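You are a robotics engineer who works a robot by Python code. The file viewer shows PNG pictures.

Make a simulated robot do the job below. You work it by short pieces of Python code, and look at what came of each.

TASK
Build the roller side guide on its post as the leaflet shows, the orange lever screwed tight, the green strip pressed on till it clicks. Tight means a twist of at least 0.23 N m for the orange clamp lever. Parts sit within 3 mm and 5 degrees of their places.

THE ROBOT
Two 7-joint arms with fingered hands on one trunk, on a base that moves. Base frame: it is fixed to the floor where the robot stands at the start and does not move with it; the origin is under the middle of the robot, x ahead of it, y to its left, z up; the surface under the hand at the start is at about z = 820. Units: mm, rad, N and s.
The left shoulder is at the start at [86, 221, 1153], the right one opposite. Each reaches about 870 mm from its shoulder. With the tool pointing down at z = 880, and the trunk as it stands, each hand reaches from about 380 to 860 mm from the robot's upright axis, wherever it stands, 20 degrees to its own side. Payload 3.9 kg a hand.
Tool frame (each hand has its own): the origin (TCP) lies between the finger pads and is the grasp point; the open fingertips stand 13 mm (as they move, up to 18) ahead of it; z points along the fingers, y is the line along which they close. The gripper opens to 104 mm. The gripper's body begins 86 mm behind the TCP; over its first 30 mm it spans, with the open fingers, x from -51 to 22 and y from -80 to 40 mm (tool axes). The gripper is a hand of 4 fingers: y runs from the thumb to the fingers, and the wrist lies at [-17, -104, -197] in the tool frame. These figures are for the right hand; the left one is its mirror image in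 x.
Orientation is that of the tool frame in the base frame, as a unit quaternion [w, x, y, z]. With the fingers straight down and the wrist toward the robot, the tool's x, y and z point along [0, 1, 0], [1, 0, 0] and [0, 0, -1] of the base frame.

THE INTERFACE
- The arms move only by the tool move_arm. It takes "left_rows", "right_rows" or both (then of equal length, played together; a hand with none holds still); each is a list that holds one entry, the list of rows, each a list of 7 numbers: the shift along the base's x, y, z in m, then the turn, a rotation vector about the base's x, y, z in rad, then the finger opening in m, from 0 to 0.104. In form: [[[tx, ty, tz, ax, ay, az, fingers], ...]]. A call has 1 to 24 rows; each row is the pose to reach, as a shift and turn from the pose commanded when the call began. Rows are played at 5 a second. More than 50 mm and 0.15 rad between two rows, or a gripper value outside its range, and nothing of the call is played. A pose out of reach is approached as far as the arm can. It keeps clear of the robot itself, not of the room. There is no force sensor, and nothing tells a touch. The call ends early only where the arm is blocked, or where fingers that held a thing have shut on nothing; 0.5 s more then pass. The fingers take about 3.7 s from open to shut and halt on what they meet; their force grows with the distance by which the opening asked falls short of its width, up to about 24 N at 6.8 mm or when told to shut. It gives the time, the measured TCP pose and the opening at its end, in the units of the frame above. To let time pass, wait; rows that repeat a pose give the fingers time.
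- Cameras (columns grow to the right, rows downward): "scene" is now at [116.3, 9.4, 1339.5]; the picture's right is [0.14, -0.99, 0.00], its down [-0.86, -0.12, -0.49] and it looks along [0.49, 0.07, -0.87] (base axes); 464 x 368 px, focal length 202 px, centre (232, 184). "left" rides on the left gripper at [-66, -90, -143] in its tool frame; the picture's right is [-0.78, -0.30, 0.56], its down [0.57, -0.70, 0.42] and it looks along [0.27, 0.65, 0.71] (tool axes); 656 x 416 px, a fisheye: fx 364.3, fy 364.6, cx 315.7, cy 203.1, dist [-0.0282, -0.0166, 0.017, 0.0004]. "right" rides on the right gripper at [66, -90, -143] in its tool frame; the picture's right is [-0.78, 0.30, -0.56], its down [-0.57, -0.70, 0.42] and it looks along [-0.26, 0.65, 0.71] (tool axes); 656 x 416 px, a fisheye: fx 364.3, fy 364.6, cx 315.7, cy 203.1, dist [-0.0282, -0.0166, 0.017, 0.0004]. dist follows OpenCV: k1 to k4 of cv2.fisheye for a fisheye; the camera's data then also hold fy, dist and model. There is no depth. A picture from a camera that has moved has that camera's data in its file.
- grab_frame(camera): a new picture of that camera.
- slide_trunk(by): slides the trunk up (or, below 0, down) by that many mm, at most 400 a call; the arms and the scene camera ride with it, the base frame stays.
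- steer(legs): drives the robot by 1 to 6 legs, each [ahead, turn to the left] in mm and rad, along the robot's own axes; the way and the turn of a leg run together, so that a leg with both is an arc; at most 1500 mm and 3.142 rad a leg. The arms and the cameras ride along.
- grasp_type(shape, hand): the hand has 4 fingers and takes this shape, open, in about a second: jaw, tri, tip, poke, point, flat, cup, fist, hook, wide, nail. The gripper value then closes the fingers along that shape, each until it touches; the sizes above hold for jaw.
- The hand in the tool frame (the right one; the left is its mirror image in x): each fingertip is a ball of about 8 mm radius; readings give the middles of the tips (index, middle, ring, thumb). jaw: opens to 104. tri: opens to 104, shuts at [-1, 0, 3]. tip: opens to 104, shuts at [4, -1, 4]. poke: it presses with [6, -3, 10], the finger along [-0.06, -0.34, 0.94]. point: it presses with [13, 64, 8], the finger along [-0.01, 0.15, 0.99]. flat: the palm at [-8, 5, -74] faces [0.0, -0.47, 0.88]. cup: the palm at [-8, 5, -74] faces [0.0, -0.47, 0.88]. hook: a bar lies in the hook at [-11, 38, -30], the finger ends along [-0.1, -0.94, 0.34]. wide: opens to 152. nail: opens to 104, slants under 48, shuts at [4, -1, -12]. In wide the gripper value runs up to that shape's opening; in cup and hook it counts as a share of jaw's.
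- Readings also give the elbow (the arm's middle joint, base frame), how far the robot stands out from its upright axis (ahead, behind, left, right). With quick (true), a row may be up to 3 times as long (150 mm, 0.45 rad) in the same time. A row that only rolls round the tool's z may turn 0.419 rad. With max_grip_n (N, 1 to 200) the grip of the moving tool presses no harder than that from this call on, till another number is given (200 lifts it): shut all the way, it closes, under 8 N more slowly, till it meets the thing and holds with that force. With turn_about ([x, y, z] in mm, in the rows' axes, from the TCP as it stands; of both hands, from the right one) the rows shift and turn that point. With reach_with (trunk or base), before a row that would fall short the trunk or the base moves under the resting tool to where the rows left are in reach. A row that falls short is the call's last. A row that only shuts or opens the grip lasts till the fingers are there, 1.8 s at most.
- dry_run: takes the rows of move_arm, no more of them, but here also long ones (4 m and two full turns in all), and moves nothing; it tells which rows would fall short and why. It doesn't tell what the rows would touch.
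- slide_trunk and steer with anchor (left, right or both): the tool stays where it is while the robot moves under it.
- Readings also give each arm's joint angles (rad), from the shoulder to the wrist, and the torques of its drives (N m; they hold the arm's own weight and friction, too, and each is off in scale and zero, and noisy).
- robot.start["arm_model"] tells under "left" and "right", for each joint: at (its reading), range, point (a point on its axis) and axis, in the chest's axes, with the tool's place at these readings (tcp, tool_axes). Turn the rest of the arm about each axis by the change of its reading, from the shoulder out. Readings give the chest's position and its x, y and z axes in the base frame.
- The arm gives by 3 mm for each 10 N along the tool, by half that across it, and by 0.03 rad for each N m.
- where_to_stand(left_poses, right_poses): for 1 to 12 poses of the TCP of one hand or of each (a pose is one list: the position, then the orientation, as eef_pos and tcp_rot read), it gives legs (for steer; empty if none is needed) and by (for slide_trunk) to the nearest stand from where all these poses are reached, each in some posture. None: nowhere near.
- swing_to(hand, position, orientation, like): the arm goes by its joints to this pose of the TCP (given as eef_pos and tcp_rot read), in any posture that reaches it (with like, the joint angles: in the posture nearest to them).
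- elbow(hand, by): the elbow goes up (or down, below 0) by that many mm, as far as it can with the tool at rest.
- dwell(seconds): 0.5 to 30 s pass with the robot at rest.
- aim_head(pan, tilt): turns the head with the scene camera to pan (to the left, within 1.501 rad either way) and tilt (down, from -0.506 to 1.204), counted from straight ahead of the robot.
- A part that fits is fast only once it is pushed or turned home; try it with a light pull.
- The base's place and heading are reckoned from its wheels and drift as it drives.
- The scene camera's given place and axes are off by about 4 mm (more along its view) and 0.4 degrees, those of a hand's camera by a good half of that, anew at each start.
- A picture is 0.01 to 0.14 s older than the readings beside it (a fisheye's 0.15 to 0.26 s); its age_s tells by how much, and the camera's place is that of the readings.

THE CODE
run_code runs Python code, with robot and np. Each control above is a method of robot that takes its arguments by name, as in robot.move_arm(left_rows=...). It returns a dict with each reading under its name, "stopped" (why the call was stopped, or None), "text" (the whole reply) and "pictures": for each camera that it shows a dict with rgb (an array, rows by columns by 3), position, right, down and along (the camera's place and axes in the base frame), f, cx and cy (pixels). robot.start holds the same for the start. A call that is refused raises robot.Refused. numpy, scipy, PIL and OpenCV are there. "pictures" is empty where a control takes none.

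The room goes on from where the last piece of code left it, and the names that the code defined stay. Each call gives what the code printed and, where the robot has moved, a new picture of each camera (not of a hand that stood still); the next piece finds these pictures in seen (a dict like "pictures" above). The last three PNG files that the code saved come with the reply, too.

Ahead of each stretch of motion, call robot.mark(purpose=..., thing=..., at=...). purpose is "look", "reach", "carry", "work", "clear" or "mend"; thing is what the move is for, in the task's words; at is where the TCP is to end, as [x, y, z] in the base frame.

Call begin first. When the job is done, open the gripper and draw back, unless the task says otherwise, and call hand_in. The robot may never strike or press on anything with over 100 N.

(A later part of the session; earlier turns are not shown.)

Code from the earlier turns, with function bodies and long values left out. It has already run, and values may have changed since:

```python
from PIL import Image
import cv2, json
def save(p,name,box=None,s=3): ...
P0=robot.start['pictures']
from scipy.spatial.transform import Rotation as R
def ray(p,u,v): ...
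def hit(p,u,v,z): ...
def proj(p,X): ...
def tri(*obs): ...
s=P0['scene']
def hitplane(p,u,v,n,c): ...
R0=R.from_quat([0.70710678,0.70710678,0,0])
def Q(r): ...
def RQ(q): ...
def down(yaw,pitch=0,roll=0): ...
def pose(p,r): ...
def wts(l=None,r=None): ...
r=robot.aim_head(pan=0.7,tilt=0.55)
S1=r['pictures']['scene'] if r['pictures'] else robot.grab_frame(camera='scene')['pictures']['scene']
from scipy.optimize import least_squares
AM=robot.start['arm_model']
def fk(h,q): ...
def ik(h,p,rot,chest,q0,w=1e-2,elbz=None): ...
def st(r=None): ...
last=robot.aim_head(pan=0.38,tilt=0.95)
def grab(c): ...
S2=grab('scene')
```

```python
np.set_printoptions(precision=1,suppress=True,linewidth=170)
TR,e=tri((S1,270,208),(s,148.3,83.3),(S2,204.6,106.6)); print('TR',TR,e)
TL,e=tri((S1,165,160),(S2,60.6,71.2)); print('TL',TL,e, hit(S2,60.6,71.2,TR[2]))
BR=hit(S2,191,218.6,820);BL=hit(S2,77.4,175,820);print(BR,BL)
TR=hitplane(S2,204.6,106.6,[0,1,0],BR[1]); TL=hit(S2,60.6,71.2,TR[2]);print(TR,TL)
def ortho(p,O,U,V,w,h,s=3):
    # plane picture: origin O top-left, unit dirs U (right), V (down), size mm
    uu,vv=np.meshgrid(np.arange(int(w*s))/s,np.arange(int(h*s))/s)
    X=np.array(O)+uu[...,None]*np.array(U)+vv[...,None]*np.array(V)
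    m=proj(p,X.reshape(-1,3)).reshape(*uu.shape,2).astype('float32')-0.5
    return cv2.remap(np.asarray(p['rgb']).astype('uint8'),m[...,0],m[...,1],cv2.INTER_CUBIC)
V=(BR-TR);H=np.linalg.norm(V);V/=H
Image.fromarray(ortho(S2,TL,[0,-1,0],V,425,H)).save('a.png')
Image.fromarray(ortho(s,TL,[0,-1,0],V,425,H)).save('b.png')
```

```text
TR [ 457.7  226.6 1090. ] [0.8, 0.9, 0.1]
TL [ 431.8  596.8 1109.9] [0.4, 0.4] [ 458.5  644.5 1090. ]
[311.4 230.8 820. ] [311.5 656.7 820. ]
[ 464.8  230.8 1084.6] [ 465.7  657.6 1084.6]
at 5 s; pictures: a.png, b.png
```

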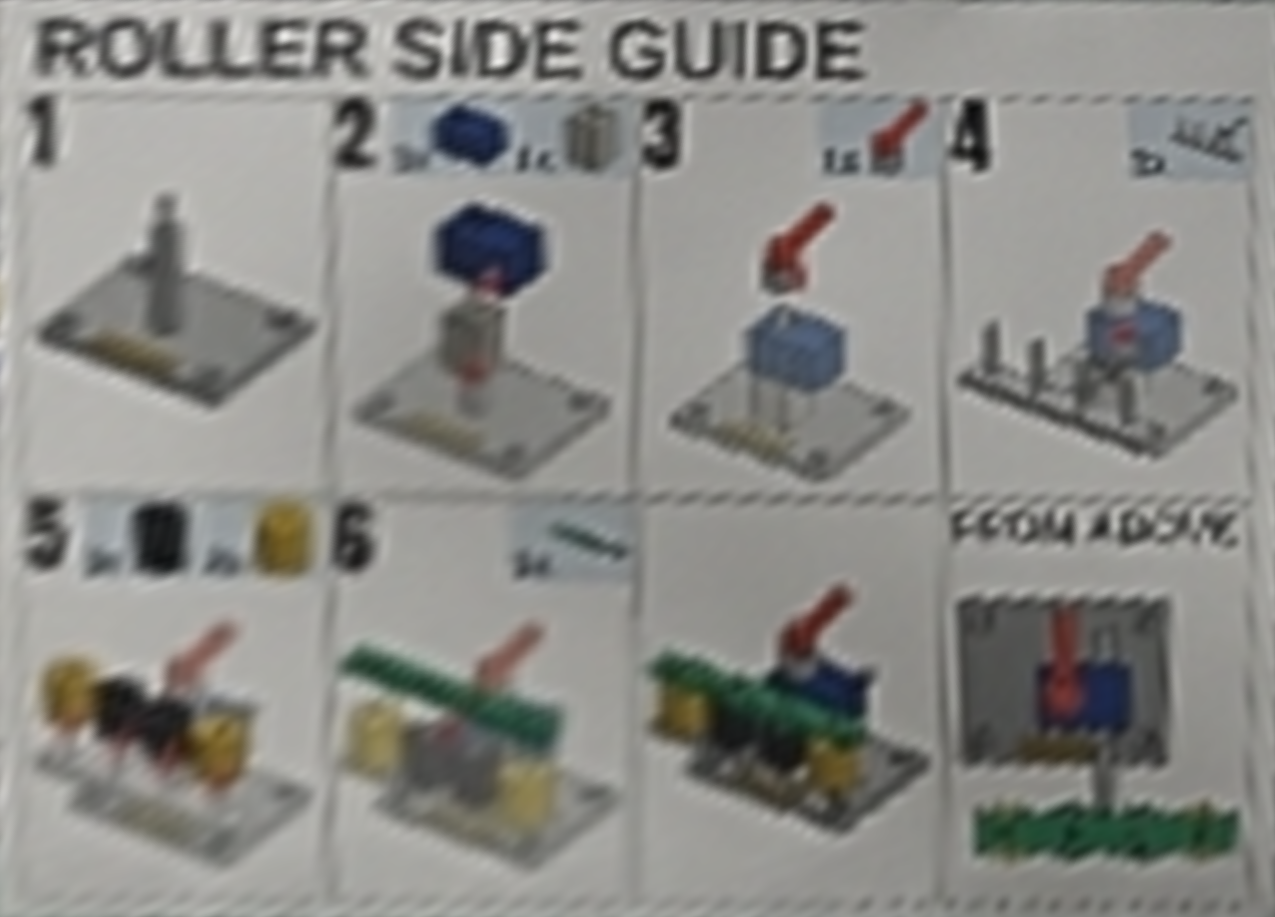

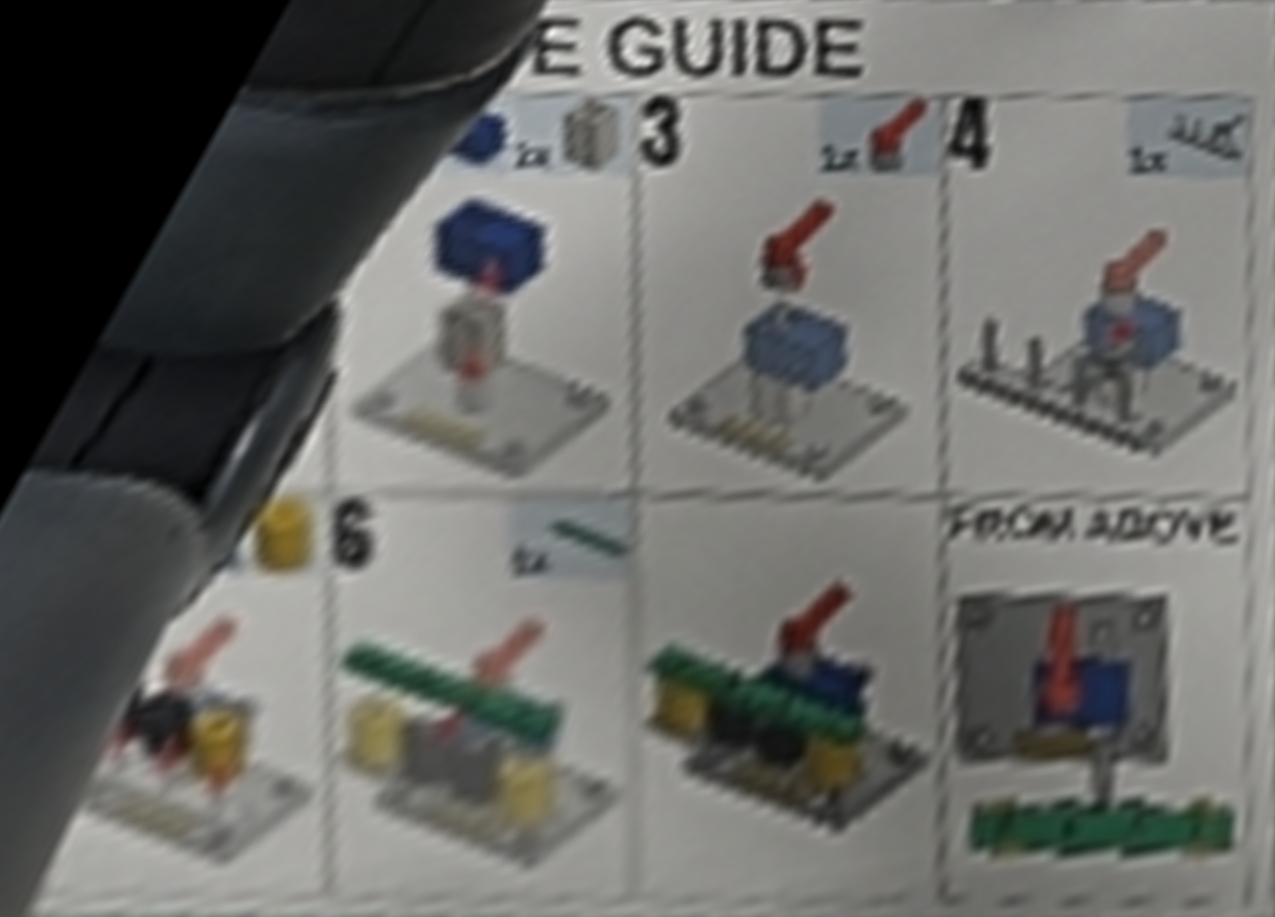

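```python
L0=P0['left']
def uv(box,s,x,y): return box[0]+x/s, box[1]+y/s
bx=(180,300)
for x,y in [(760,627),(765,503)]: print('bot',hit(L0,*uv(bx,7,x,y),820))
for z in (860,870):
  for x,y in [(531,605),(641,628),(651,492),(541,490)]: print(z,hit(L0,*uv(bx,7,x,y),z))
print('table edge',hit(S1,136,345,820),hit(S1,143,353,820),'left end',hit(S2,42,199,820),hit(S2,75,167,820), 'far',hit(S2,206,107,820))
def overlay(p,segs,name,s=2,box=None):
    im=np.asarray(p['rgb']).astype('uint8')
    if box is None: box=(0,0,im.shape[1],im.shape[0])
    im=np.array(Image.fromarray(im).crop(box).resize((int((box[2]-box[0])*s),int((box[3]-box[1])*s)),Image.BICUBIC))
    for i,sg in enumerate(segs):
        col=(255,0,0)
        if isinstance(sg,tuple): sg,col=sg
        u=(proj(p,sg)-np.array(box[:2]))*s-0.5
        if len(u)==1: cv2.drawMarker(im,tuple(int(round(a)) for a in u[0]),col,cv2.MARKER_CROSS,9,1)
        else: cv2.polylines(im,[np.round(u*16).astype(np.int32)],False,col,1,cv2.LINE_AA,4)
    if name: Image.fromarray(im).save(name)
    return im
def ball(p,c,r):
    c=np.array(c,float);d=c-np.array(p['position']);d/=np.linalg.norm(d);a=np.cross(d,[0.01,0,1]);a/=np.linalg.norm(a);b=np.cross(d,a)
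    t=np.linspace(0,2*np.pi,33)[:,None];return c+r*(np.cos(t)*a+np.sin(t)*b)
pts=fk('left',robot.start['left_joint angles'])[2]+[0,0,1145.5]
overlay(S1,[ball(S1,pts[3]+(pts[5]-pts[3])*t,45) for t in (0,.25,.5,.75,1)]+[ball(S1,pts[6],35),ball(S1,L0['position'],20)],'a.png',3)
print(pts, np.linalg.norm(pts[3]-pts[1]),np.linalg.norm(pts[5]-pts[3]))
```

```text
bot [611.8 518.9 820. ]
bot [639.9 507.2 820. ]
860 [626.8 550.7 860. ]
860 [610.8 521.3 860. ]
860 [639.6 508.2 860. ]
860 [652.  538.9 860. ]
870 [623.1 542.1 870. ]
870 [607.5 513.4 870. ]
870 [635.7 500.6 870. ]
870 [647.8 530.6 870. ]
table edge [132.3 357.7 820. ] [134.9 331.4 820. ] left end [200.6 684.1 820. ] [335.  691.5 820. ] far [812.8 428.5 820. ]
[[  69.8  153.5 1145.6]
 [  86.   220.7 1153.2]
 [ 139.6  284.7 1129.5]
 [ 285.2  423.7 1093.1]
 [ 345.2  366.3 1169.8]
 [ 452.   257.4 1354.8]
 [ 485.1  257.4 1310.9]] 290.72024382201033 352.0643890806026
at 5 s; pictures: a.png
```

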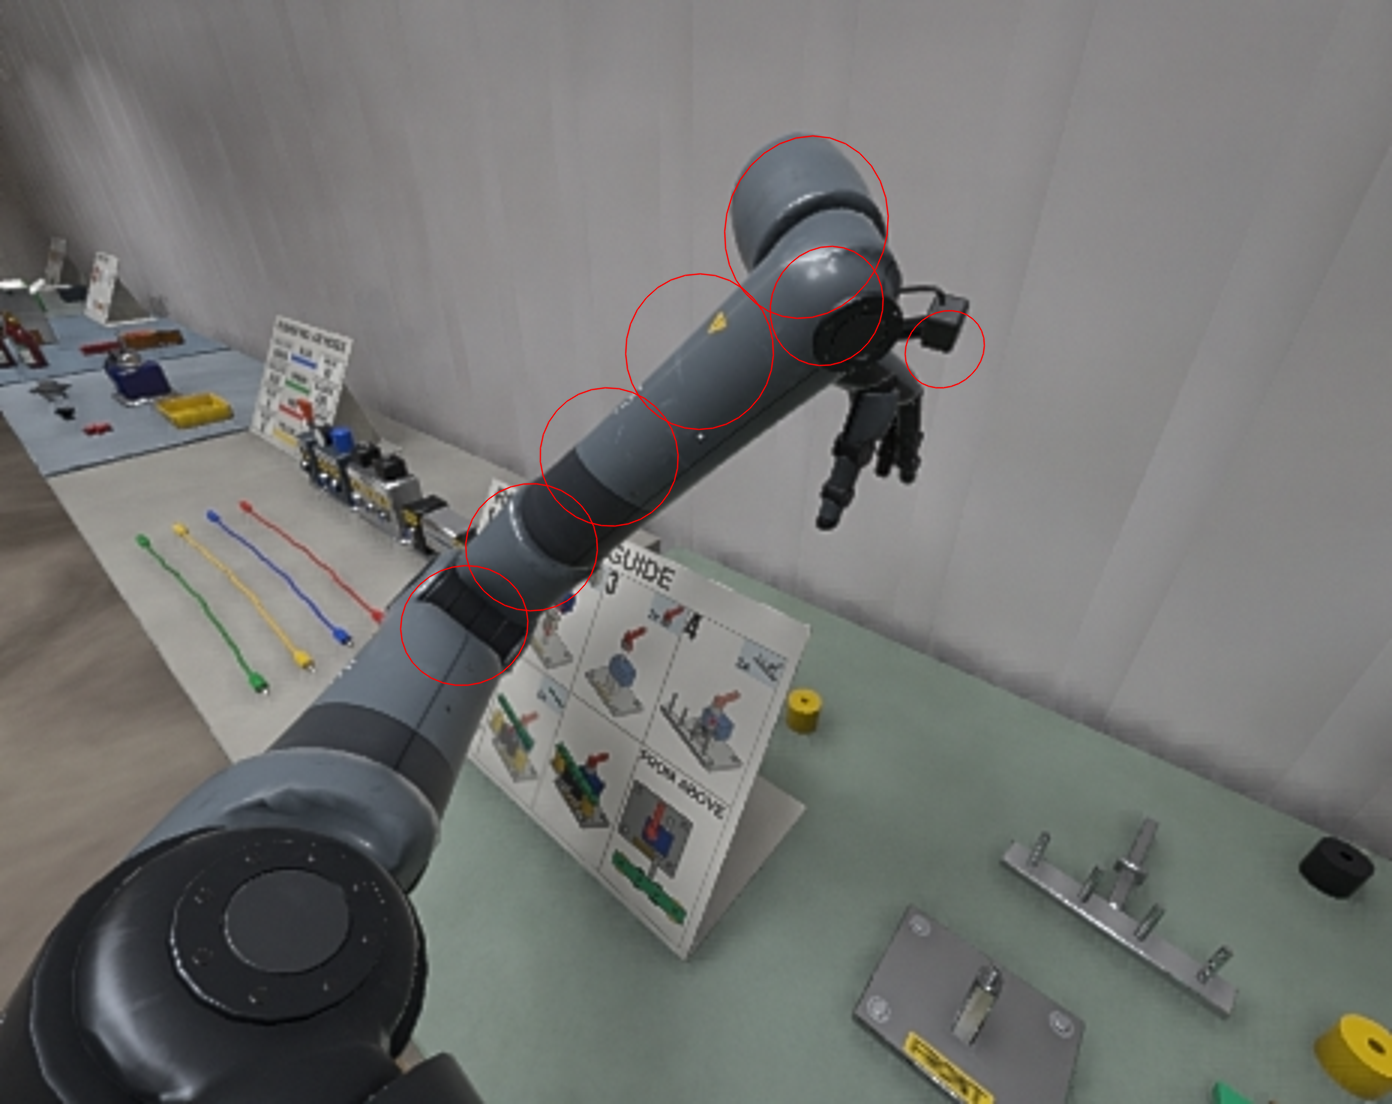

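```python
def fkax(h,q):
    m=AM[h]; Rm=np.eye(3); ax=[]
    for i in range(7):
        a=np.array(m['axis'][i]); a=a/np.linalg.norm(a); ax.append(Rm@a)
        Rm=Rm@R.from_rotvec(a*(q[i]-m['at'][i])).as_matrix()
    return np.array(ax)
def spheres(h,q,chest):
    t,Rm,pts=fk(h,q); ax=fkax(h,q); c=np.array(chest); t=t+c; pts=pts+c; S=[]
    sx=1 if h=='right' else -1
    for u in np.linspace(0,1,8): S.append((*(pts[1]+(pts[3]-pts[1])*u),50))
    for u in np.linspace(0,1,4): S.append((*(pts[3]+(pts[4]-pts[3])*u),45))
    for sg in ((1,) if h=='left' else (1,-1)):
        e=pts[5]+sg*55*ax[5]
        for u in np.linspace(0,1,12): S.append((*(pts[4]+(e-pts[4])*u),40))
    S.append((*pts[5],47));S.append((*pts[6],38))
    S.append((*(t+Rm@[66*sx,-95,-150]),25));S.append((*(t+Rm@[-15*sx,-35,-110]),42))
    S.append((*(t+Rm@[0,-60,0]),12));S.append((*(t+Rm@[0,-55,-45]),18));S.append((*(t+Rm@[-12*sx,50,-30]),38))
    return np.array(S)
LB=np.array([311,231,820.]);LT=np.array([465,231,1085.])
def leafclear(h,q,chest):
    S=spheres(h,q,chest);X=S[:,:3]-LB;v=LT-LB;Lg=np.linalg.norm(v);v=v/Lg
    C=np.clip(X@v,0,Lg)[:,None]*v+np.clip(X[:,1],0,426)[:,None]*np.array([0,1,0])
    d=np.linalg.norm(X-C,axis=1)-S[:,3];return round(d.min(),1),int(d.argmin())
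for cz in (1145,1245,1295):
  for pi,ro in [(0,0),(0,10),(0,-10),(-15,0),(15,0),(15,10),(15,-10),(25,0)]:
    ch=[0,0,cz]; out=[]
    for ez in (cz,cz+60,cz+300):
        q,e,pts=ik('left',[632,529,853],down(67,pi,ro),ch,last['left_joint angles'],elbz=ez)
        out.append((round(e),leafclear('left',q,ch)[0],pts[3].round()))
    print(cz,pi,ro,pts[5].round(),*[f'{a} {b} {c}|' for a,b,c in out],q)
```

```text
1145 0 0 [ 576.  439. 1050.] 0 -33.6 [ 238.  468. 1145.]| 0 -38.8 [ 260.  450. 1205.]| 0 -29.6 [ 289.  410. 1253.]| [ 1.8  1.2 -2.5  1.5  1.3 -0.8  2. ]
1145 0 10 [ 607.  426. 1050.] 0 -33.1 [ 269.  447. 1145.]| 0 -28.0 [ 291.  424. 1205.]| 0 -9.7 [ 316.  382. 1244.]| [ 1.8  1.  -2.5  1.3  1.5 -0.9  1.8]
1145 0 -10 [ 544.  453. 1044.] 0 -37.7 [ 209.  484. 1145.]| 0 -35.0 [ 232.  468. 1205.]| 0 -31.2 [ 262.  434. 1253.]| [ 1.8  1.3 -2.5  1.6  1.1 -0.7  2.2]
1145 -15 0 [ 557.  396. 1016.] 0 -34.2 [ 239.  468. 1145.]| 0 -38.0 [ 265.  446. 1205.]| 0 -34.7 [ 290.  412. 1245.]| [ 1.8  1.2 -2.5  1.6  0.9 -1.   2.3]
1145 15 0 [ 597.  490. 1070.] 0 -37.5 [ 254.  458. 1145.]| 0 -13.6 [ 275.  438. 1205.]| 0 8.4 [ 307.  393. 1246.]| [ 1.8  1.1 -2.5  1.2  2.  -0.8  1.4]
1145 15 10 [ 628.  476. 1070.] 0 -27.7 [ 287.  432. 1145.]| 0 3.5 [ 311.  401. 1205.]| 0 19.7 [ 332.  366. 1225.]| [ 1.7  0.9 -2.5  1.   2.1 -0.9  1.3]
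1145 15 -10 [ 565.  501. 1064.] 0 -31.9 [ 223.  477. 1145.]| 0 -31.3 [ 244.  460. 1205.]| 0 -15.2 [ 281.  417. 1255.]| [ 1.8  1.2 -2.5  1.4  1.8 -0.6  1.6]
1145 25 0 [ 612.  525. 1075.] 0 -23.9 [ 277.  441. 1145.]| 0 10.7 [ 306.  408. 1205.]| 0 24.8 [ 328.  376. 1218.]| [ 1.7  1.  -2.5  0.9  2.4 -0.9  1. ]
1245 0 0 [ 576.  439. 1050.] 0 -34.1 [ 283.  435. 1245.]| 0 -18.5 [ 322.  391. 1290.]| 0 -18.6 [ 322.  391. 1290.]| [ 1.6  1.  -2.5  1.3  1.3 -0.6  2.1]
1245 0 10 [ 607.  426. 1050.] 0 -12.1 [ 315.  402. 1245.]| 0 4.5 [ 342.  362. 1273.]| 0 4.5 [ 342.  362. 1273.]| [ 1.5  0.9 -2.5  1.1  1.6 -0.8  1.9]
1245 0 -10 [ 544.  453. 1044.] 0 -31.5 [ 256.  456. 1245.]| 0 -32.7 [ 301.  416. 1294.]| 0 -32.8 [ 300.  416. 1295.]| [ 1.5  1.1 -2.5  1.4  1.  -0.5  2.5]
1245 -15 0 [ 557.  396. 1016.] 0 -35.3 [ 293.  426. 1245.]| 0 -34.5 [ 324.  389. 1279.]| 0 -34.4 [ 324.  390. 1279.]| [ 1.5  1.  -2.5  1.4  0.9 -0.9  2.5]
1245 15 0 [ 597.  489. 1070.] 0 1.0 [ 299.  420. 1245.]| 0 19.6 [ 332.  379. 1274.]| 0 21.9 [ 336.  372. 1275.]| [ 1.5  0.9 -2.5  1.   2.1 -0.6  1.4]
1245 15 10 [ 628.  476. 1070.] 0 25.6 [ 341.  363. 1239.]| 0 30.3 [ 348.  350. 1241.]| 0 30.7 [ 349.  349. 1242.]| [ 1.4  0.8 -2.5  0.8  2.2 -0.8  1.2]
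1245 15 -10 [ 565.  501. 1064.] 0 -24.5 [ 267.  449. 1245.]| 0 -3.5 [ 317.  397. 1292.]| 0 -3.6 [ 317.  397. 1292.]| [ 1.6  1.  -2.5  1.2  1.9 -0.4  1.7]
1245 25 0 [ 611.  525. 1075.] 0 28.1 [ 334.  373. 1227.]| 0 28.6 [ 334.  372. 1228.]| 0 29.2 [ 335.  372. 1229.]| [ 1.3  0.9 -2.3  0.6  2.3 -0.9  1. ]
1295 0 0 [ 576.  439. 1050.] 0 -17.2 [ 328.  384. 1294.]| 0 -15.8 [ 333.  377. 1298.]| 0 -15.9 [ 333.  377. 1298.]| [ 1.4  0.9 -2.5  1.1  1.3 -0.6  2.2]
1295 0 10 [ 607.  426. 1050.] 0 7.0 [ 348.  347. 1275.]| 0 7.0 [ 348.  347. 1275.]| 0 7.0 [ 348.  347. 1276.]| [ 1.4  0.8 -2.5  1.   1.6 -0.7  1.8]
1295 0 -10 [ 544.  453. 1044.] 0 -32.7 [ 300.  418. 1294.]| 0 -33.7 [ 314.  403. 1305.]| 0 -33.8 [ 314.  403. 1305.]| [ 1.4  1.  -2.5  1.2  0.9 -0.5  2.6]
1295 -15 0 [ 557.  396. 1016.] 0 -34.7 [ 331.  378. 1285.]| 0 -34.8 [ 334.  375. 1287.]| 0 -34.6 [ 334.  375. 1287.]| [ 1.4  0.9 -2.5  1.2  0.9 -0.8  2.6]
1295 15 0 [ 597.  489. 1070.] 0 23.1 [ 338.  365. 1273.]| 0 24.6 [ 341.  360. 1274.]| 0 24.6 [ 341.  360. 1274.]| [ 1.4  0.8 -2.5  0.8  2.2 -0.6  1.4]
1295 15 10 [ 627.  475. 1070.] 0 14.9 [ 335.  341. 1213.]| 1 15.9 [ 336.  342. 1215.]| 1 18.3 [ 337.  343. 1221.]| [ 1.2  0.7 -2.1  0.5  1.9 -0.9  1.2]
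1295 15 -10 [ 565.  501. 1064.] 0 -4.4 [ 317.  399. 1293.]| 0 2.2 [ 330.  382. 1298.]| 0 2.4 [ 330.  381. 1298.]| [ 1.4  0.9 -2.5  1.   2.  -0.4  1.6]
1295 25 0 [ 607.  522. 1076.] 4 8.3 [ 323.  357. 1203.]| 4 8.9 [ 323.  357. 1203.]| 4 11.3 [ 323.  359. 1207.]| [ 1.   0.8 -1.5  0.4  1.7 -1.   1. ]
at 5 s; pictures: none, as the robot has not moved
```

```python
for cz in (1195,1245):
  for ya,pi,ro in [(67,0,15),(67,0,20),(67,0,25),(67,5,15),(67,5,20),(67,8,18),(67,10,12),(67,10,16),(67,10,20),(67,12,14)]:
    ch=[0,0,cz]; out=[]
    for ez in (cz-40,cz,cz+300):
        q,e,pts=ik('left',[632,529,851],down(ya,pi,ro),ch,last['left_joint angles'],elbz=ez)
        out.append((round(e),leafclear('left',q,ch),pts[3].round()))
    print(cz,pi,ro,pts[5].round(),*[f'{a} {b} {c}|' for a,b,c in out],q)
print(robot.dry_run.__doc__)
```

```text
1195 0 15 [ 623.  419. 1045.] 0 (np.float64(-33.0), 16) [ 289.  424. 1155.]| 0 (np.float64(-27.0), 16) [ 304.  414. 1195.]| 0 (np.float64(5.8), 17) [ 342.  359. 1250.]| [ 1.6  0.9 -2.5  1.2  1.6 -0.9  1.7]
1195 0 20 [ 638.  413. 1042.] 0 (np.float64(-38.9), 15) [ 306.  406. 1155.]| 0 (np.float64(-17.3), 15) [ 322.  393. 1195.]| 0 (np.float64(9.4), 16) [ 351.  344. 1234.]| [ 1.6  0.8 -2.5  1.   1.7 -1.   1.6]
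1195 0 25 [ 653.  406. 1036.] 0 (np.float64(-34.0), 14) [ 323.  384. 1155.]| 0 (np.float64(-6.6), 15) [ 342.  363. 1195.]| 0 (np.float64(9.0), 15) [ 359.  329. 1214.]| [ 1.5  0.7 -2.5  0.9  1.8 -1.1  1.5]
1195 5 15 [ 630.  435. 1054.] 0 (np.float64(-29.8), 16) [ 293.  420. 1155.]| 0 (np.float64(-17.2), 16) [ 308.  410. 1195.]| 0 (np.float64(14.2), 16) [ 344.  355. 1245.]| [ 1.6  0.9 -2.5  1.1  1.8 -0.9  1.6]
1195 5 20 [ 645.  428. 1050.] 0 (np.float64(-32.4), 15) [ 310.  400. 1155.]| 0 (np.float64(-8.7), 15) [ 326.  387. 1195.]| 0 (np.float64(16.6), 15) [ 353.  341. 1227.]| [ 1.6  0.8 -2.5  0.9  1.9 -1.   1.4]
1195 8 18 [ 643.  441. 1056.] 0 (np.float64(-31.3), 15) [ 307.  404. 1155.]| 0 (np.float64(-6.2), 15) [ 323.  391. 1195.]| 0 (np.float64(20.6), 15) [ 352.  343. 1229.]| [ 1.6  0.8 -2.5  0.9  2.  -1.   1.4]
1195 10 12 [ 627.  456. 1062.] 0 (np.float64(-31.1), 16) [ 289.  423. 1155.]| 0 (np.float64(-12.6), 16) [ 304.  415. 1195.]| 0 (np.float64(20.6), 16) [ 342.  359. 1245.]| [ 1.6  0.9 -2.5  1.   2.  -0.9  1.4]
1195 10 16 [ 640.  450. 1060.] 0 (np.float64(-30.2), 15) [ 303.  408. 1155.]| 0 (np.float64(-5.0), 15) [ 318.  397. 1195.]| 0 (np.float64(22.7), 16) [ 350.  347. 1231.]| [ 1.6  0.8 -2.5  0.9  2.  -0.9  1.3]
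1195 10 20 [ 652.  445. 1057.] 0 (np.float64(-23.1), 14) [ 318.  390. 1155.]| 0 (np.float64(2.2), 15) [ 335.  373. 1195.]| 0 (np.float64(20.8), 15) [ 356.  335. 1214.]| [ 1.5  0.8 -2.5  0.8  2.1 -1.   1.3]
1195 12 14 [ 636.  460. 1063.] 0 (np.float64(-28.0), 15) [ 300.  412. 1155.]| 0 (np.float64(-3.8), 16) [ 315.  402. 1195.]| 0 (np.float64(24.4), 16) [ 348.  350. 1233.]| [ 1.6  0.8 -2.5  0.9  2.1 -0.9  1.3]
1245 0 15 [ 623.  419. 1045.] 0 (np.float64(-22.7), 16) [ 310.  401. 1205.]| 0 (np.float64(1.3), 16) [ 336.  372. 1245.]| 0 (np.float64(10.2), 17) [ 351.  347. 1258.]| [ 1.5  0.8 -2.5  1.   1.7 -0.9  1.7]
1245 0 20 [ 638.  413. 1042.] 0 (np.float64(-11.6), 15) [ 328.  375. 1205.]| 0 (np.float64(6.4), 16) [ 348.  349. 1231.]| 0 (np.float64(12.7), 16) [ 357.  331. 1238.]| [ 1.5  0.7 -2.5  0.9  1.8 -0.9  1.6]
1245 0 25 [ 653.  406. 1036.] 0 (np.float64(-7.3), 14) [ 344.  343. 1192.]| 0 (np.float64(-0.7), 15) [ 349.  335. 1200.]| 1 (np.float64(8.4), 15) [ 360.  314. 1209.]| [ 1.4  0.6 -2.5  0.7  1.9 -1.   1.5]
1245 5 15 [ 629.  435. 1054.] 0 (np.float64(-12.7), 16) [ 314.  396. 1205.]| 0 (np.float64(9.5), 16) [ 338.  368. 1240.]| 0 (np.float64(18.9), 16) [ 352.  343. 1251.]| [ 1.5  0.8 -2.5  0.9  1.9 -0.8  1.5]
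1245 5 20 [ 645.  428. 1050.] 0 (np.float64(-2.0), 15) [ 335.  365. 1205.]| 0 (np.float64(14.3), 15) [ 352.  339. 1224.]| 0 (np.float64(18.4), 15) [ 357.  327. 1227.]| [ 1.4  0.7 -2.5  0.8  2.  -0.9  1.4]
1245 8 18 [ 643.  441. 1056.] 0 (np.float64(0.3), 15) [ 331.  371. 1205.]| 0 (np.float64(19.9), 15) [ 353.  337. 1227.]| 0 (np.float64(22.2), 15) [ 356.  331. 1229.]| [ 1.4  0.7 -2.5  0.7  2.  -0.9  1.3]
1245 10 12 [ 627.  456. 1062.] 0 (np.float64(-7.9), 16) [ 310.  400. 1205.]| 0 (np.float64(16.4), 16) [ 337.  371. 1242.]| 0 (np.float64(25.3), 16) [ 351.  346. 1251.]| [ 1.5  0.8 -2.5  0.9  2.  -0.8  1.4]
1245 10 16 [ 639.  450. 1060.] 0 (np.float64(1.0), 15) [ 327.  378. 1205.]| 0 (np.float64(22.9), 16) [ 351.  341. 1230.]| 0 (np.float64(25.0), 16) [ 354.  336. 1232.]| [ 1.4  0.7 -2.5  0.7  2.1 -0.9  1.3]
1245 10 20 [ 651.  444. 1057.] 0 (np.float64(13.0), 15) [ 350.  333. 1201.]| 0 (np.float64(14.2), 15) [ 352.  330. 1202.]| 1 (np.float64(15.7), 15) [ 352.  330. 1205.]| [ 1.3  0.7 -2.4  0.6  2.  -1.   1.2]
1245 12 14 [ 636.  460. 1063.] 0 (np.float64(1.9), 16) [ 323.  384. 1205.]| 0 (np.float64(21.5), 16) [ 345.  354. 1231.]| 0 (np.float64(26.5), 16) [ 352.  340. 1234.]| [ 1.4  0.7 -2.5  0.7  2.1 -0.9  1.3]
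None
at 5 s; pictures: none, as the robot has not moved
```

```python
def solve_base(h,p,rot,bx,by,byaw,cz,q0,ez):
    Rb=R.from_euler('z',byaw,degrees=True)
    pl=Rb.inv().apply(np.array(p,float)-[bx,by,0]); q,e,pts=ik(h,pl,Rb.inv()*rot,[0,0,cz],q0,elbz=ez)
    S=spheres(h,q,[0,0,cz]); X=Rb.apply(S[:,:3])+[bx,by,0]-LB;v=LT-LB;Lg=np.linalg.norm(v);v=v/Lg
    C=np.clip(X@v,0,Lg)[:,None]*v+np.clip(X[:,1],0,426)[:,None]*np.array([0,1,0])
    d=np.linalg.norm(X-C,axis=1)-S[:,3]
    return q,e,float(d.min()),pts[3][2]
for bx,byaw in [(0,-20),(0,-35),(0,-50),(60,0),(100,0)]:
  for cz in (1345,1420):
    for pi,ro in [(0,0),(0,12),(8,12)]:
      o=[solve_base('left',[632,529,851],down(67,pi,ro),bx,0,byaw,cz,last['left_joint angles'],ez) for ez in (cz-110,cz-60,cz+200)]
      print(bx,byaw,cz,pi,ro,[(round(a[1]),round(a[2]),round(a[3]-cz)) for a in o],o[1][0])
```

```text
0 -20 1345 0 0 [(0, -34, -88), (0, -22, -59), (0, -4, -13)] [ 0.5  1.4 -1.4  1.2  0.8 -0.7  2.1]
0 -20 1345 0 12 [(0, -11, -99), (0, 10, -60), (0, 28, -32)] [ 0.8  1.3 -1.8  1.1  1.1 -0.8  1.9]
0 -20 1345 8 12 [(0, 13, -87), (0, 28, -60), (0, 46, -42)] [ 0.8  1.3 -1.8  1.   1.4 -0.8  1.6]
0 -20 1420 0 0 [(0, -12, -110), (0, -5, -100), (0, -5, -100)] [ 0.9  1.  -2.5  0.9  1.3 -0.3  2.5]
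0 -20 1420 0 12 [(0, 13, -155), (0, 14, -153), (1, 15, -148)] [ 0.7  0.8 -2.1  0.5  1.6 -0.6  1.7]
0 -20 1420 8 12 [(8, 22, -159), (8, 22, -159), (8, 22, -157)] [ 0.7  0.9 -1.7  0.4  1.6 -0.7  1.4]
0 -35 1345 0 0 [(0, -16, -38), (0, -14, -32), (0, 3, -7)] [-0.1  1.6 -1.1  1.3  0.8 -0.6  2.3]
0 -35 1345 0 12 [(0, 14, -52), (0, 18, -44), (0, 36, -22)] [ 0.2  1.5 -1.4  1.2  1.1 -0.7  2. ]
0 -35 1345 8 12 [(0, 33, -52), (0, 43, -38), (0, 53, -31)] [ 0.5  1.5 -1.7  1.1  1.5 -0.6  1.7]
0 -35 1420 0 0 [(0, -9, -102), (0, 0, -93), (0, 0, -93)] [ 0.5  1.3 -2.2  0.9  1.  -0.2  2.7]
0 -35 1420 0 12 [(0, 30, -120), (0, 30, -120), (0, 30, -119)] [ 0.5  1.1 -2.1  0.7  1.6 -0.5  1.9]
0 -35 1420 8 12 [(1, 33, -160), (1, 34, -158), (2, 37, -151)] [ 0.3  1.  -1.4  0.4  1.6 -0.7  1.3]
0 -50 1345 0 0 [(0, 5, -18), (0, 5, -18), (0, 2, -17)] [-0.2  1.6 -1.6  1.1  0.6 -0.1  3. ]
0 -50 1345 0 12 [(0, 48, -49), (0, 48, -49), (0, 37, -31)] [ 0.6  1.4 -2.5  1.1  1.9 -0.2  2. ]
0 -50 1345 8 12 [(0, 79, -75), (0, 73, -59), (0, 56, -44)] [ 0.4  1.4 -2.1  0.9  2.5 -0.4  1.2]
0 -50 1420 0 0 [(0, -5, -110), (0, -1, -107), (0, -1, -107)] [-0.1  1.3 -1.6  0.8  1.  -0.2  2.6]
0 -50 1420 0 12 [(0, 29, -139), (0, 29, -139), (1, 30, -137)] [-0.   1.2 -1.5  0.6  1.6 -0.5  1.7]
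0 -50 1420 8 12 [(8, 35, -161), (8, 35, -161), (8, 35, -159)] [-0.1  1.1 -0.9  0.4  1.6 -0.6  1.2]
60 0 1345 0 0 [(0, -38, -110), (0, -23, -60), (0, -6, -11)] [ 0.9  1.1 -1.8  1.3  0.8 -0.8  2.2]
60 0 1345 0 12 [(0, -17, -110), (0, 8, -60), (0, 25, -26)] [ 1.1  1.  -2.   1.1  1.  -0.9  2. ]
60 0 1345 8 12 [(0, -2, -110), (0, 23, -60), (0, 42, -29)] [ 1.1  1.  -2.   1.   1.3 -0.9  1.7]
60 0 1420 0 0 [(0, -16, -110), (0, -6, -91), (0, -6, -91)] [ 1.1  0.8 -2.5  0.9  1.1 -0.5  2.5]
60 0 1420 0 12 [(0, 19, -128), (0, 21, -126), (0, 21, -124)] [ 1.1  0.6 -2.5  0.7  1.6 -0.6  1.9]
60 0 1420 8 12 [(2, 24, -158), (2, 25, -156), (2, 27, -150)] [ 0.9  0.6 -2.1  0.4  1.6 -0.7  1.5]
100 0 1345 0 0 [(0, -38, -110), (0, -24, -60), (0, -2, 4)] [ 0.8  1.3 -1.6  1.4  0.6 -0.9  2.2]
100 0 1345 0 12 [(0, -18, -110), (0, 6, -60), (0, 32, -5)] [ 0.9  1.1 -1.8  1.3  0.8 -1.   2. ]
100 0 1345 8 12 [(0, -4, -110), (0, 20, -60), (0, 48, -3)] [ 0.9  1.1 -1.7  1.3  1.  -1.   1.8]
100 0 1420 0 0 [(0, -18, -110), (0, 1, -67), (0, 1, -67)] [ 1.1  0.9 -2.5  1.1  0.8 -0.5  2.7]
100 0 1420 0 12 [(0, 17, -110), (0, 33, -83), (0, 33, -82)] [ 1.1  0.7 -2.5  1.   1.3 -0.6  2.2]
100 0 1420 8 12 [(0, 33, -110), (0, 50, -84), (0, 50, -84)] [ 1.1  0.7 -2.5  0.9  1.6 -0.5  1.9]
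at 5 s; pictures: none, as the robot has not moved
```

```python
from scipy.spatial.transform import Slerp
from scipy.ndimage import gaussian_filter1d
cmd={}
def meas(h,r=None):
    r=r or last; return np.array(r[h+'_eef_pos'],float),RQ(r[h+'_tcp_rot'])
def sync(h,g=None):
    p,r_=meas(h); cmd[h]=[p,r_,g if g is not None else cmd[h][2]]
def plan(h,wps,v=45,w=0.14,n=None,sm=0.0,ease=True):
    P=[cmd[h][0]];Rs=[cmd[h][1]];G=[cmd[h][2]]
    for wp in wps:
        P.append(np.array(wp[0],float) if wp[0] is not None else P[-1]);Rs.append(wp[1] if len(wp)>1 and wp[1] is not None else Rs[-1]);G.append(wp[2] if len(wp)>2 and wp[2] is not None else G[-1])
    T=np.r_[0,np.cumsum([max(np.linalg.norm(P[i+1]-P[i])/v,(Rs[i+1]*Rs[i].inv()).magnitude()/w,1e-3) for i in range(len(P)-1)])]
    N=400;tt=np.linspace(0,T[-1],N);P=np.array(P)
    qs=Slerp(T,R.concatenate(Rs))(tt).as_quat()
    for i in range(1,N):
        if qs[i]@qs[i-1]<0: qs[i]*=-1
    D=np.column_stack([np.interp(tt,T,P[:,k]) for k in range(3)]+[qs]+[np.interp(tt,T,G)])
    if sm>0:
        E=np.vstack([2*D[0]-D[:0:-1],D,2*D[-1]-D[-2::-1]]);D=gaussian_filter1d(E,min(sm/T[-1]*N,N/5),axis=0)[N-1:2*N-1]
    if n is None: n=int(np.ceil(T[-1]+(1.3 if ease and T[-1]>1.2 else 0)))
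    sp=np.ones(n)
    if ease and n>=3: sp[0]=.55;sp[-1]=.35;sp[-2]=min(sp[-2],.8)
    u=np.cumsum(sp)/sp.sum()*T[-1]
    out=np.column_stack([np.interp(u,tt,D[:,k]) for k in range(8)])
    return [(o[:3],R.from_quat(o[3:7]),float(np.clip(o[7],0,104))) for o in out]
def rows(h,tr):
    p0,r0,_=cmd[h]
    return [[[float(x) for x in (*((p-p0)/1000),*(r_*r0.inv()).as_rotvec(),g/1000)] for p,r_,g in tr]]
LOG=[]
def play(left=None,right=None,**kw):
    global last
    T={k:list(v) for k,v in (('left',left),('right',right)) if v}
    n=max(len(v) for v in T.values())
    for k in T: T[k]+= [T[k][-1]]*(n-len(T[k]))
    for i in range(0,n,24):
        last=robot.move_arm(**{k+'_rows':rows(k,v[i:i+24]) for k,v in T.items()},**kw); LOG.append(last)
        for k,v in T.items(): cmd[k]=list(v[i:i+24][-1])
        if last['stopped']:
            print('STOPPED',last['stopped']); break
    for k in T:
        p,r_=meas(k); print(k,'at',p,'err',p-cmd[k][0],np.degrees((r_*cmd[k][1].inv()).as_rotvec()),'gap',last[k+'_finger_gap'],'chest',last['chest position'][2],'t',last['time_s'])
    return last
def dry(h,tr):
    k=max(1,int(np.ceil(len(tr)/24))); tr=tr[::-1][::k][::-1]
    return robot.dry_run(**{h+'_rows':rows(h,tr)})['text']
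def sim(h,tr,q=None,ch=None,every=2):
    q=np.array(q if q is not None else last[h+'_joint angles']); ch=ch if ch is not None else last['chest position']
    for i,(p,r_,g) in enumerate(tr):
        q,e,pts=ik(h,p,r_,ch,q,w=.05)
        if i%every==0 or i==len(tr)-1: print(i,p.round(),'e',round(e,1),'clr',float(leafclear(h,q,ch)[0]),'elb',pts[3].round(),q)
    return q
robot.mark(purpose='reach',thing='grey spacer sleeve',at=[632,529,851])
last=robot.slide_trunk(by=100)
last=robot.grasp_type(shape='tri',hand='left')
st(); sync('left',104); sync('right',104)
S3=grab('scene');L3=grab('left');R3=grab('right')
tr=plan('left',[([610,470,1120],down(50,10,9),85),([632,529,960],down(67,14,11),66)],sm=1)
sim('left',tr);print(dry('left',tr))
```

```text
t 7.8 stopped None chest [-0.5, 0.1, 1245.0] base [0.6, -1.6, -0.004]
left [556.3, 240.9, 1258.3] [0.0, 0.707, 0.707, 0.0] gap 103.9 tri elb [171.8, 463.9, 1401.7] 
   q [2.098, 1.641, -1.696, 2.14, 1.574, -1.199, 0.953] tq [8.06, -0.87, 10.13, -5.63, -2.02, 0.55, -0.19] 
   tips [[-12.0, 58.3, 3.4], [10.5, 60.5, 3.8], [30.2, -6.9, -50.2], [-0.2, -59.8, 0.6]]
right [556.4, -163.5, 1295.4] [-0.001, 0.707, 0.707, 0.0] gap 104.0 jaw elb [291.9, -421.6, 1311.5] 
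   q [1.379, 1.157, -0.576, 1.663, -1.868, 1.744, -2.449] tq [15.86, 4.5, 7.46, -0.7, 0.18, -0.68, -0.03] 
   tips [[12.0, 58.8, 3.2], [-10.2, 60.1, 4.3], [-35.6, 59.9, 0.5], [0.0, -59.6, 1.0]]
0 [ 561.  260. 1247.] e 0.0 clr 154.9 elb [ 171.  465. 1395.] [ 2.1  1.6 -1.7  2.1  1.5 -1.2  1. ]
2 [ 577.  328. 1205.] e 0.0 clr 125.0 elb [ 176.  467. 1387.] [ 2.   1.6 -1.8  2.   1.5 -1.3  1.1]
4 [ 593.  397. 1164.] e 0.0 clr 105.1 elb [ 194.  463. 1381.] [ 1.9  1.6 -1.9  1.9  1.4 -1.3  1.2]
6 [ 608.  459. 1116.] e 0.0 clr 99.2 elb [ 224.  453. 1370.] [ 1.8  1.5 -1.9  1.6  1.4 -1.3  1.3]
8 [ 620.  497. 1045.] e 0.0 clr 114.9 elb [ 259.  440. 1344.] [ 1.7  1.3 -2.   1.4  1.5 -1.2  1.4]
10 [630. 524. 974.] e 0.0 clr 96.3 elb [ 295.  420. 1303.] [ 1.5  1.2 -2.   1.1  1.6 -1.2  1.4]
11 [632. 529. 960.] e 0.0 clr 87.2 elb [ 302.  414. 1292.] [ 1.5  1.1 -2.   1.1  1.6 -1.2  1.4]
every row is in reach
left fingertips at the last pose, as now bent (base frame): [[664.0, 576.0, 941.0], [644.0, 586.0, 944.0], [616.0, 542.0, 1014.0], [609.0, 475.0, 974.0]]
at 8 s; pictures: scene, right, left
```

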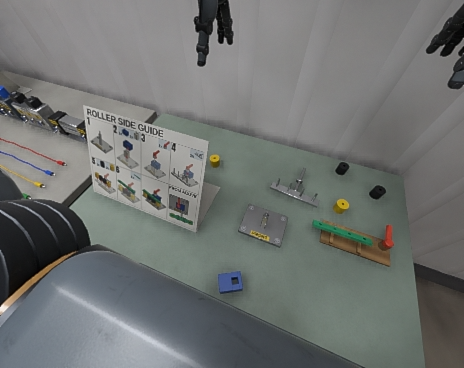

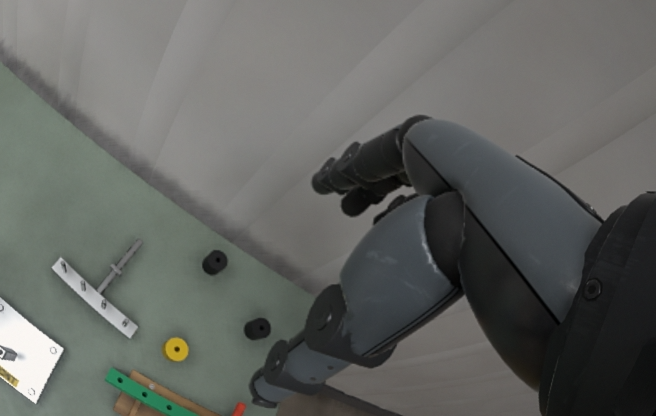

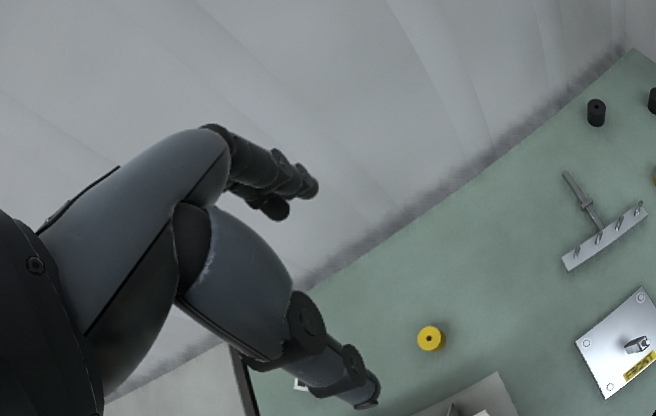

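```python
cmd['left'][1]=R0;cmd['right'][1]=R0
play(left=plan('left',[([610,470,1130],down(50,10,9),85),([632,529,975],down(67,14,11),66)],sm=1))
st(); print(leafclear('left',last['left_joint angles'],last['chest position']))
L4=grab('left');S4=grab('scene');save(L4,'a.png',None,2)
```

```text
left at [630.3 528.6 976.2] err [-1.7 -0.4  1.2] [-0.1  0.1  0.3] gap 66.9 chest 1245.3 t 10.7
t 10.7 stopped None chest [-0.4, 0.1, 1245.3] base [0.6, -1.6, -0.004]
left [630.3, 528.6, 976.2] [-0.118, 0.206, 0.966, -0.101] gap 66.9 tri elb [299.4, 414.8, 1299.3] 
   q [1.501, 1.161, -1.939, 1.1, 1.585, -1.199, 1.361] tq [12.93, 7.49, 6.81, -6.31, -1.99, 0.02, -0.13] 
   tips [[-9.8, 40.9, 4.1], [11.2, 39.4, 4.2], [30.0, -7.1, -55.0], [-0.1, -39.3, 3.0]]
right [556.5, -163.6, 1295.5] [-0.001, 0.707, 0.707, 0.0] gap 104.0 jaw elb [291.9, -421.6, 1311.5] 
   q [1.379, 1.157, -0.576, 1.663, -1.868, 1.744, -2.449] tq [15.94, 4.31, 7.45, -0.98, 0.21, -0.65, -0.04] 
   tips [[12.0, 58.8, 3.2], [-10.2, 60.1, 4.3], [-35.6, 59.9, 0.5], [0.0, -59.6, 1.0]]
(np.float64(98.8), 18)
at 11 s; pictures: scene, left, a.png
```

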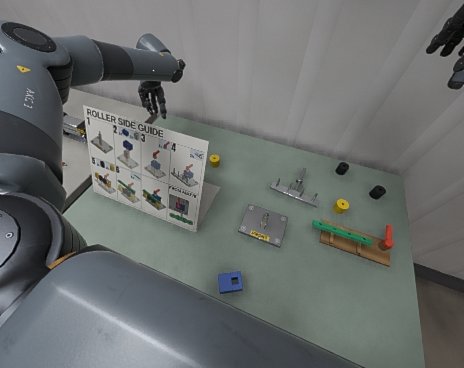

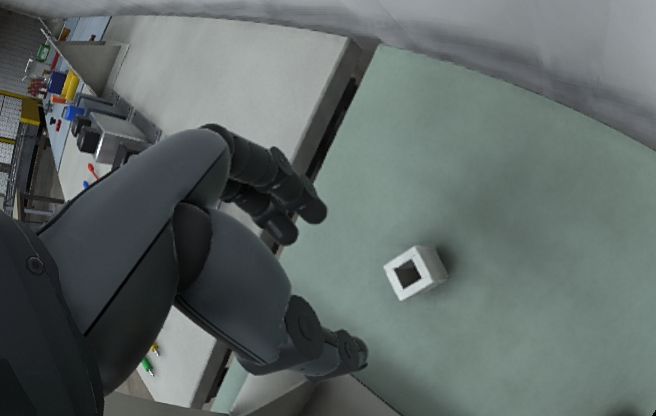

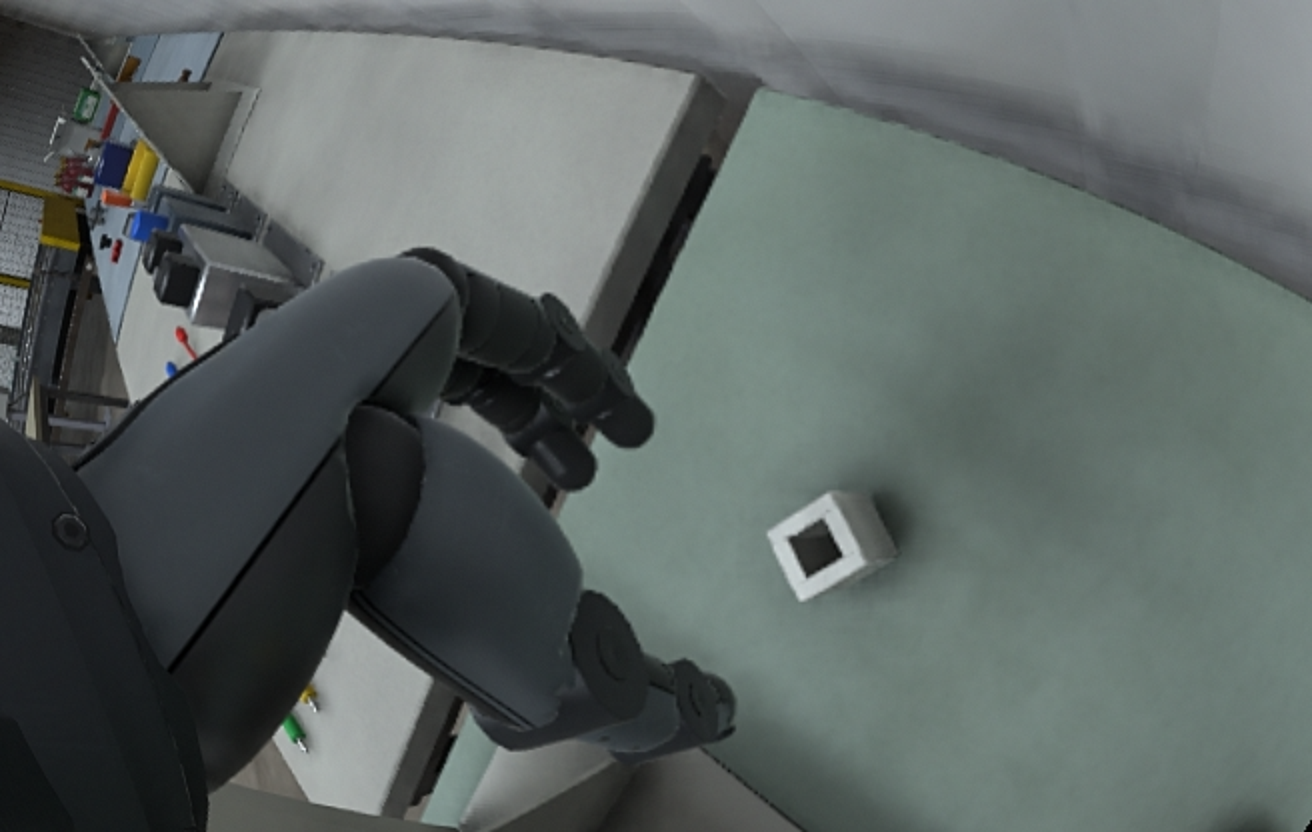

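```python
def zoom(p,box,s,name,segs=(),gamma=1.0,grid=10):
    pp=dict(p); pp['rgb']=(255*(np.asarray(p['rgb'])/255.)**gamma).astype('uint8')
    im=overlay(pp,list(segs),None,s,box)
    if grid:
        for x in range(-(-box[0]//grid)*grid,box[2],grid):
            X=int((x-box[0])*s);cv2.line(im,(X,0),(X,8),(255,255,0),1);cv2.putText(im,str(x),(X+2,18),0,.36,(255,255,0),1)
        for y in range(-(-box[1]//grid)*grid,box[3],grid):
            Y=int((y-box[1])*s);cv2.line(im,(0,Y),(8,Y),(255,255,0),1);cv2.putText(im,str(y),(10,Y+4),0,.36,(255,255,0),1)
    if name: Image.fromarray(im).save(name)
    return im
def tips(h,r=None):
    r=r or last;p,r_=meas(h,r);return p+r_.apply(r[h+'_fingertips'])
zoom(L4,(370,230,470,315),10,'a.png')
zoom(L4,(240,160,400,400),4,'b.png',[ball(L4,t,8) for t in tips('left')],gamma=.6,grid=20)
```

```text
at 11 s; pictures: a.png, b.png
```

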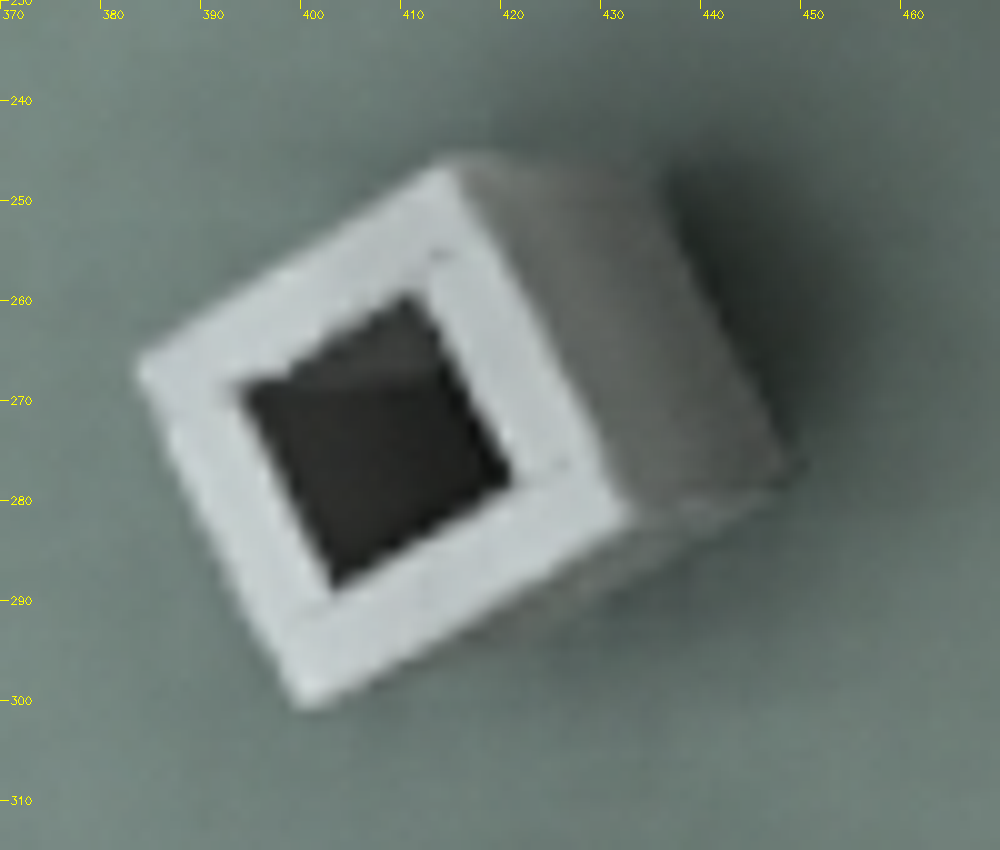

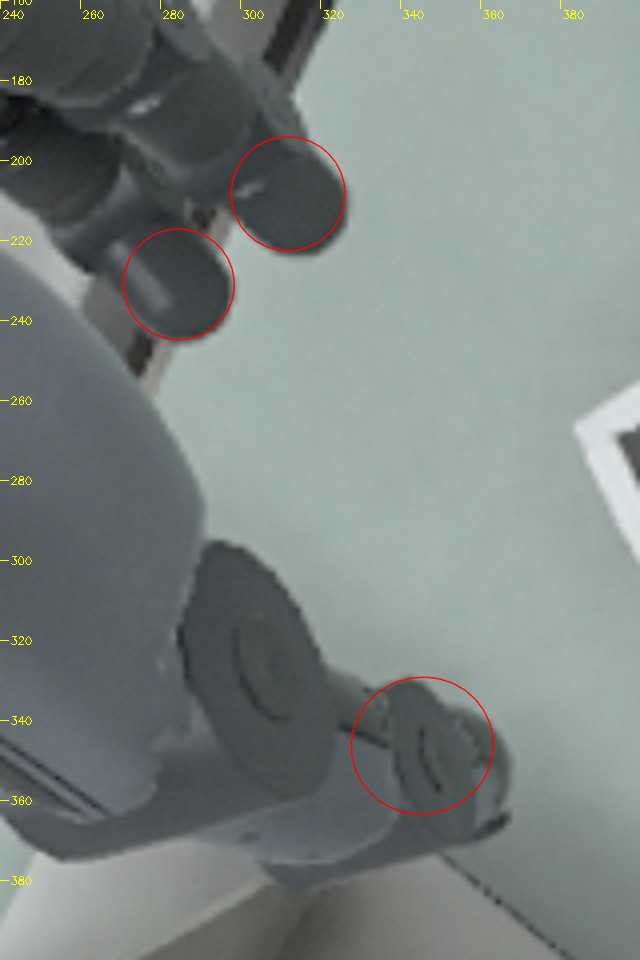

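```python
def Rz(a): return R.from_euler('z',a,degrees=True)
obs=[(L4,(-1,1,1),(383,266)),(L4,(1,1,1),(415,245.7)),(L4,(1,-1,1),(433.5,282)),(L4,(-1,-1,1),(400,301.8)),(L4,(1,1,0),(435,246)),(L4,(1,-1,0),(450.3,277.3)),
     (L0,(-1,1,1),uv((180,300),7,531,605)),(L0,(-1,-1,1),uv((180,300),7,641,628)),(L0,(-1,-1,0),uv((180,300),7,760,627))]
def f(x):
    return np.concatenate([proj(p,np.array([x[0],x[1],x[5]])+Rz(x[2]-90).apply([c[0]*x[3]/2,c[1]*x[3]/2,c[2]*x[4]]))[0]-u for p,c,u in obs]+[[(x[5]-820)*.2]])
o=least_squares(f,[632,529,67,31,40,820]);print(o.x,o.fun)
print([hit(L4,*u,o.x[4]+o.x[5]) for u in [(393.5,269.5),(411.3,259),(421.5,278.5),(403.3,289.5)]])
SL=o.x
for pi,ro in [(12,12),(15,12),(18,10)]:
    tr=plan('left',[([SL[0],SL[1],850],down(SL[2],pi,ro),56)]);sim('left',tr)
print(dry('left',tr))
```

```text
[629.3 523.8  61.2  30.5  45.7 822.4] [ 0.2  0.   0.  -0.1  0.5 -0.4  0.5 -0.8 -0.6  0.7  0.8  0.5 -0.2  0.4 -1.4  0.3  0.1  1.5  0.5]
[array([625.7, 535.6, 868.1]), array([640. , 527.2, 868.1]), array([632.1, 512.6, 868.1]), array([617.3, 520.6, 868.1])]
0 [632. 528. 956.] e 0.0 clr 83.5 elb [ 301.  416. 1290.] [ 1.5  1.1 -1.9  1.1  1.6 -1.2  1.4]
2 [630. 525. 889.] e 0.0 clr 32.2 elb [ 311.  406. 1256.] [ 1.4  1.1 -2.   1.   1.5 -1.   1.4]
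4 [629. 524. 850.] e 0.0 clr 4.7 elb [ 317.  397. 1232.] [ 1.3  1.  -2.   1.   1.5 -1.   1.4]
0 [632. 528. 956.] e 0.0 clr 84.2 elb [ 302.  415. 1290.] [ 1.5  1.1 -1.9  1.1  1.6 -1.2  1.4]
2 [630. 525. 889.] e 0.0 clr 35.2 elb [ 314.  403. 1252.] [ 1.3  1.  -1.9  1.   1.6 -1.   1.3]
4 [629. 524. 850.] e 0.0 clr 7.9 elb [ 321.  391. 1224.] [ 1.3  1.  -1.9  0.9  1.6 -1.   1.3]
0 [632. 528. 956.] e 0.0 clr 84.7 elb [ 302.  415. 1289.] [ 1.5  1.1 -1.9  1.1  1.6 -1.2  1.3]
2 [630. 525. 889.] e 0.0 clr 37.2 elb [ 313.  404. 1249.] [ 1.3  1.  -1.9  0.9  1.6 -1.   1.3]
4 [629. 524. 850.] e 0.0 clr 10.0 elb [ 320.  391. 1220.] [ 1.2  0.9 -1.9  0.8  1.7 -1.   1.2]
every row is in reach
left fingertips at the last pose, as now bent (base frame): [[655.0, 552.0, 832.0], [637.0, 561.0, 836.0], [618.0, 543.0, 909.0], [610.0, 489.0, 860.0]]
at 11 s; pictures: scene
```

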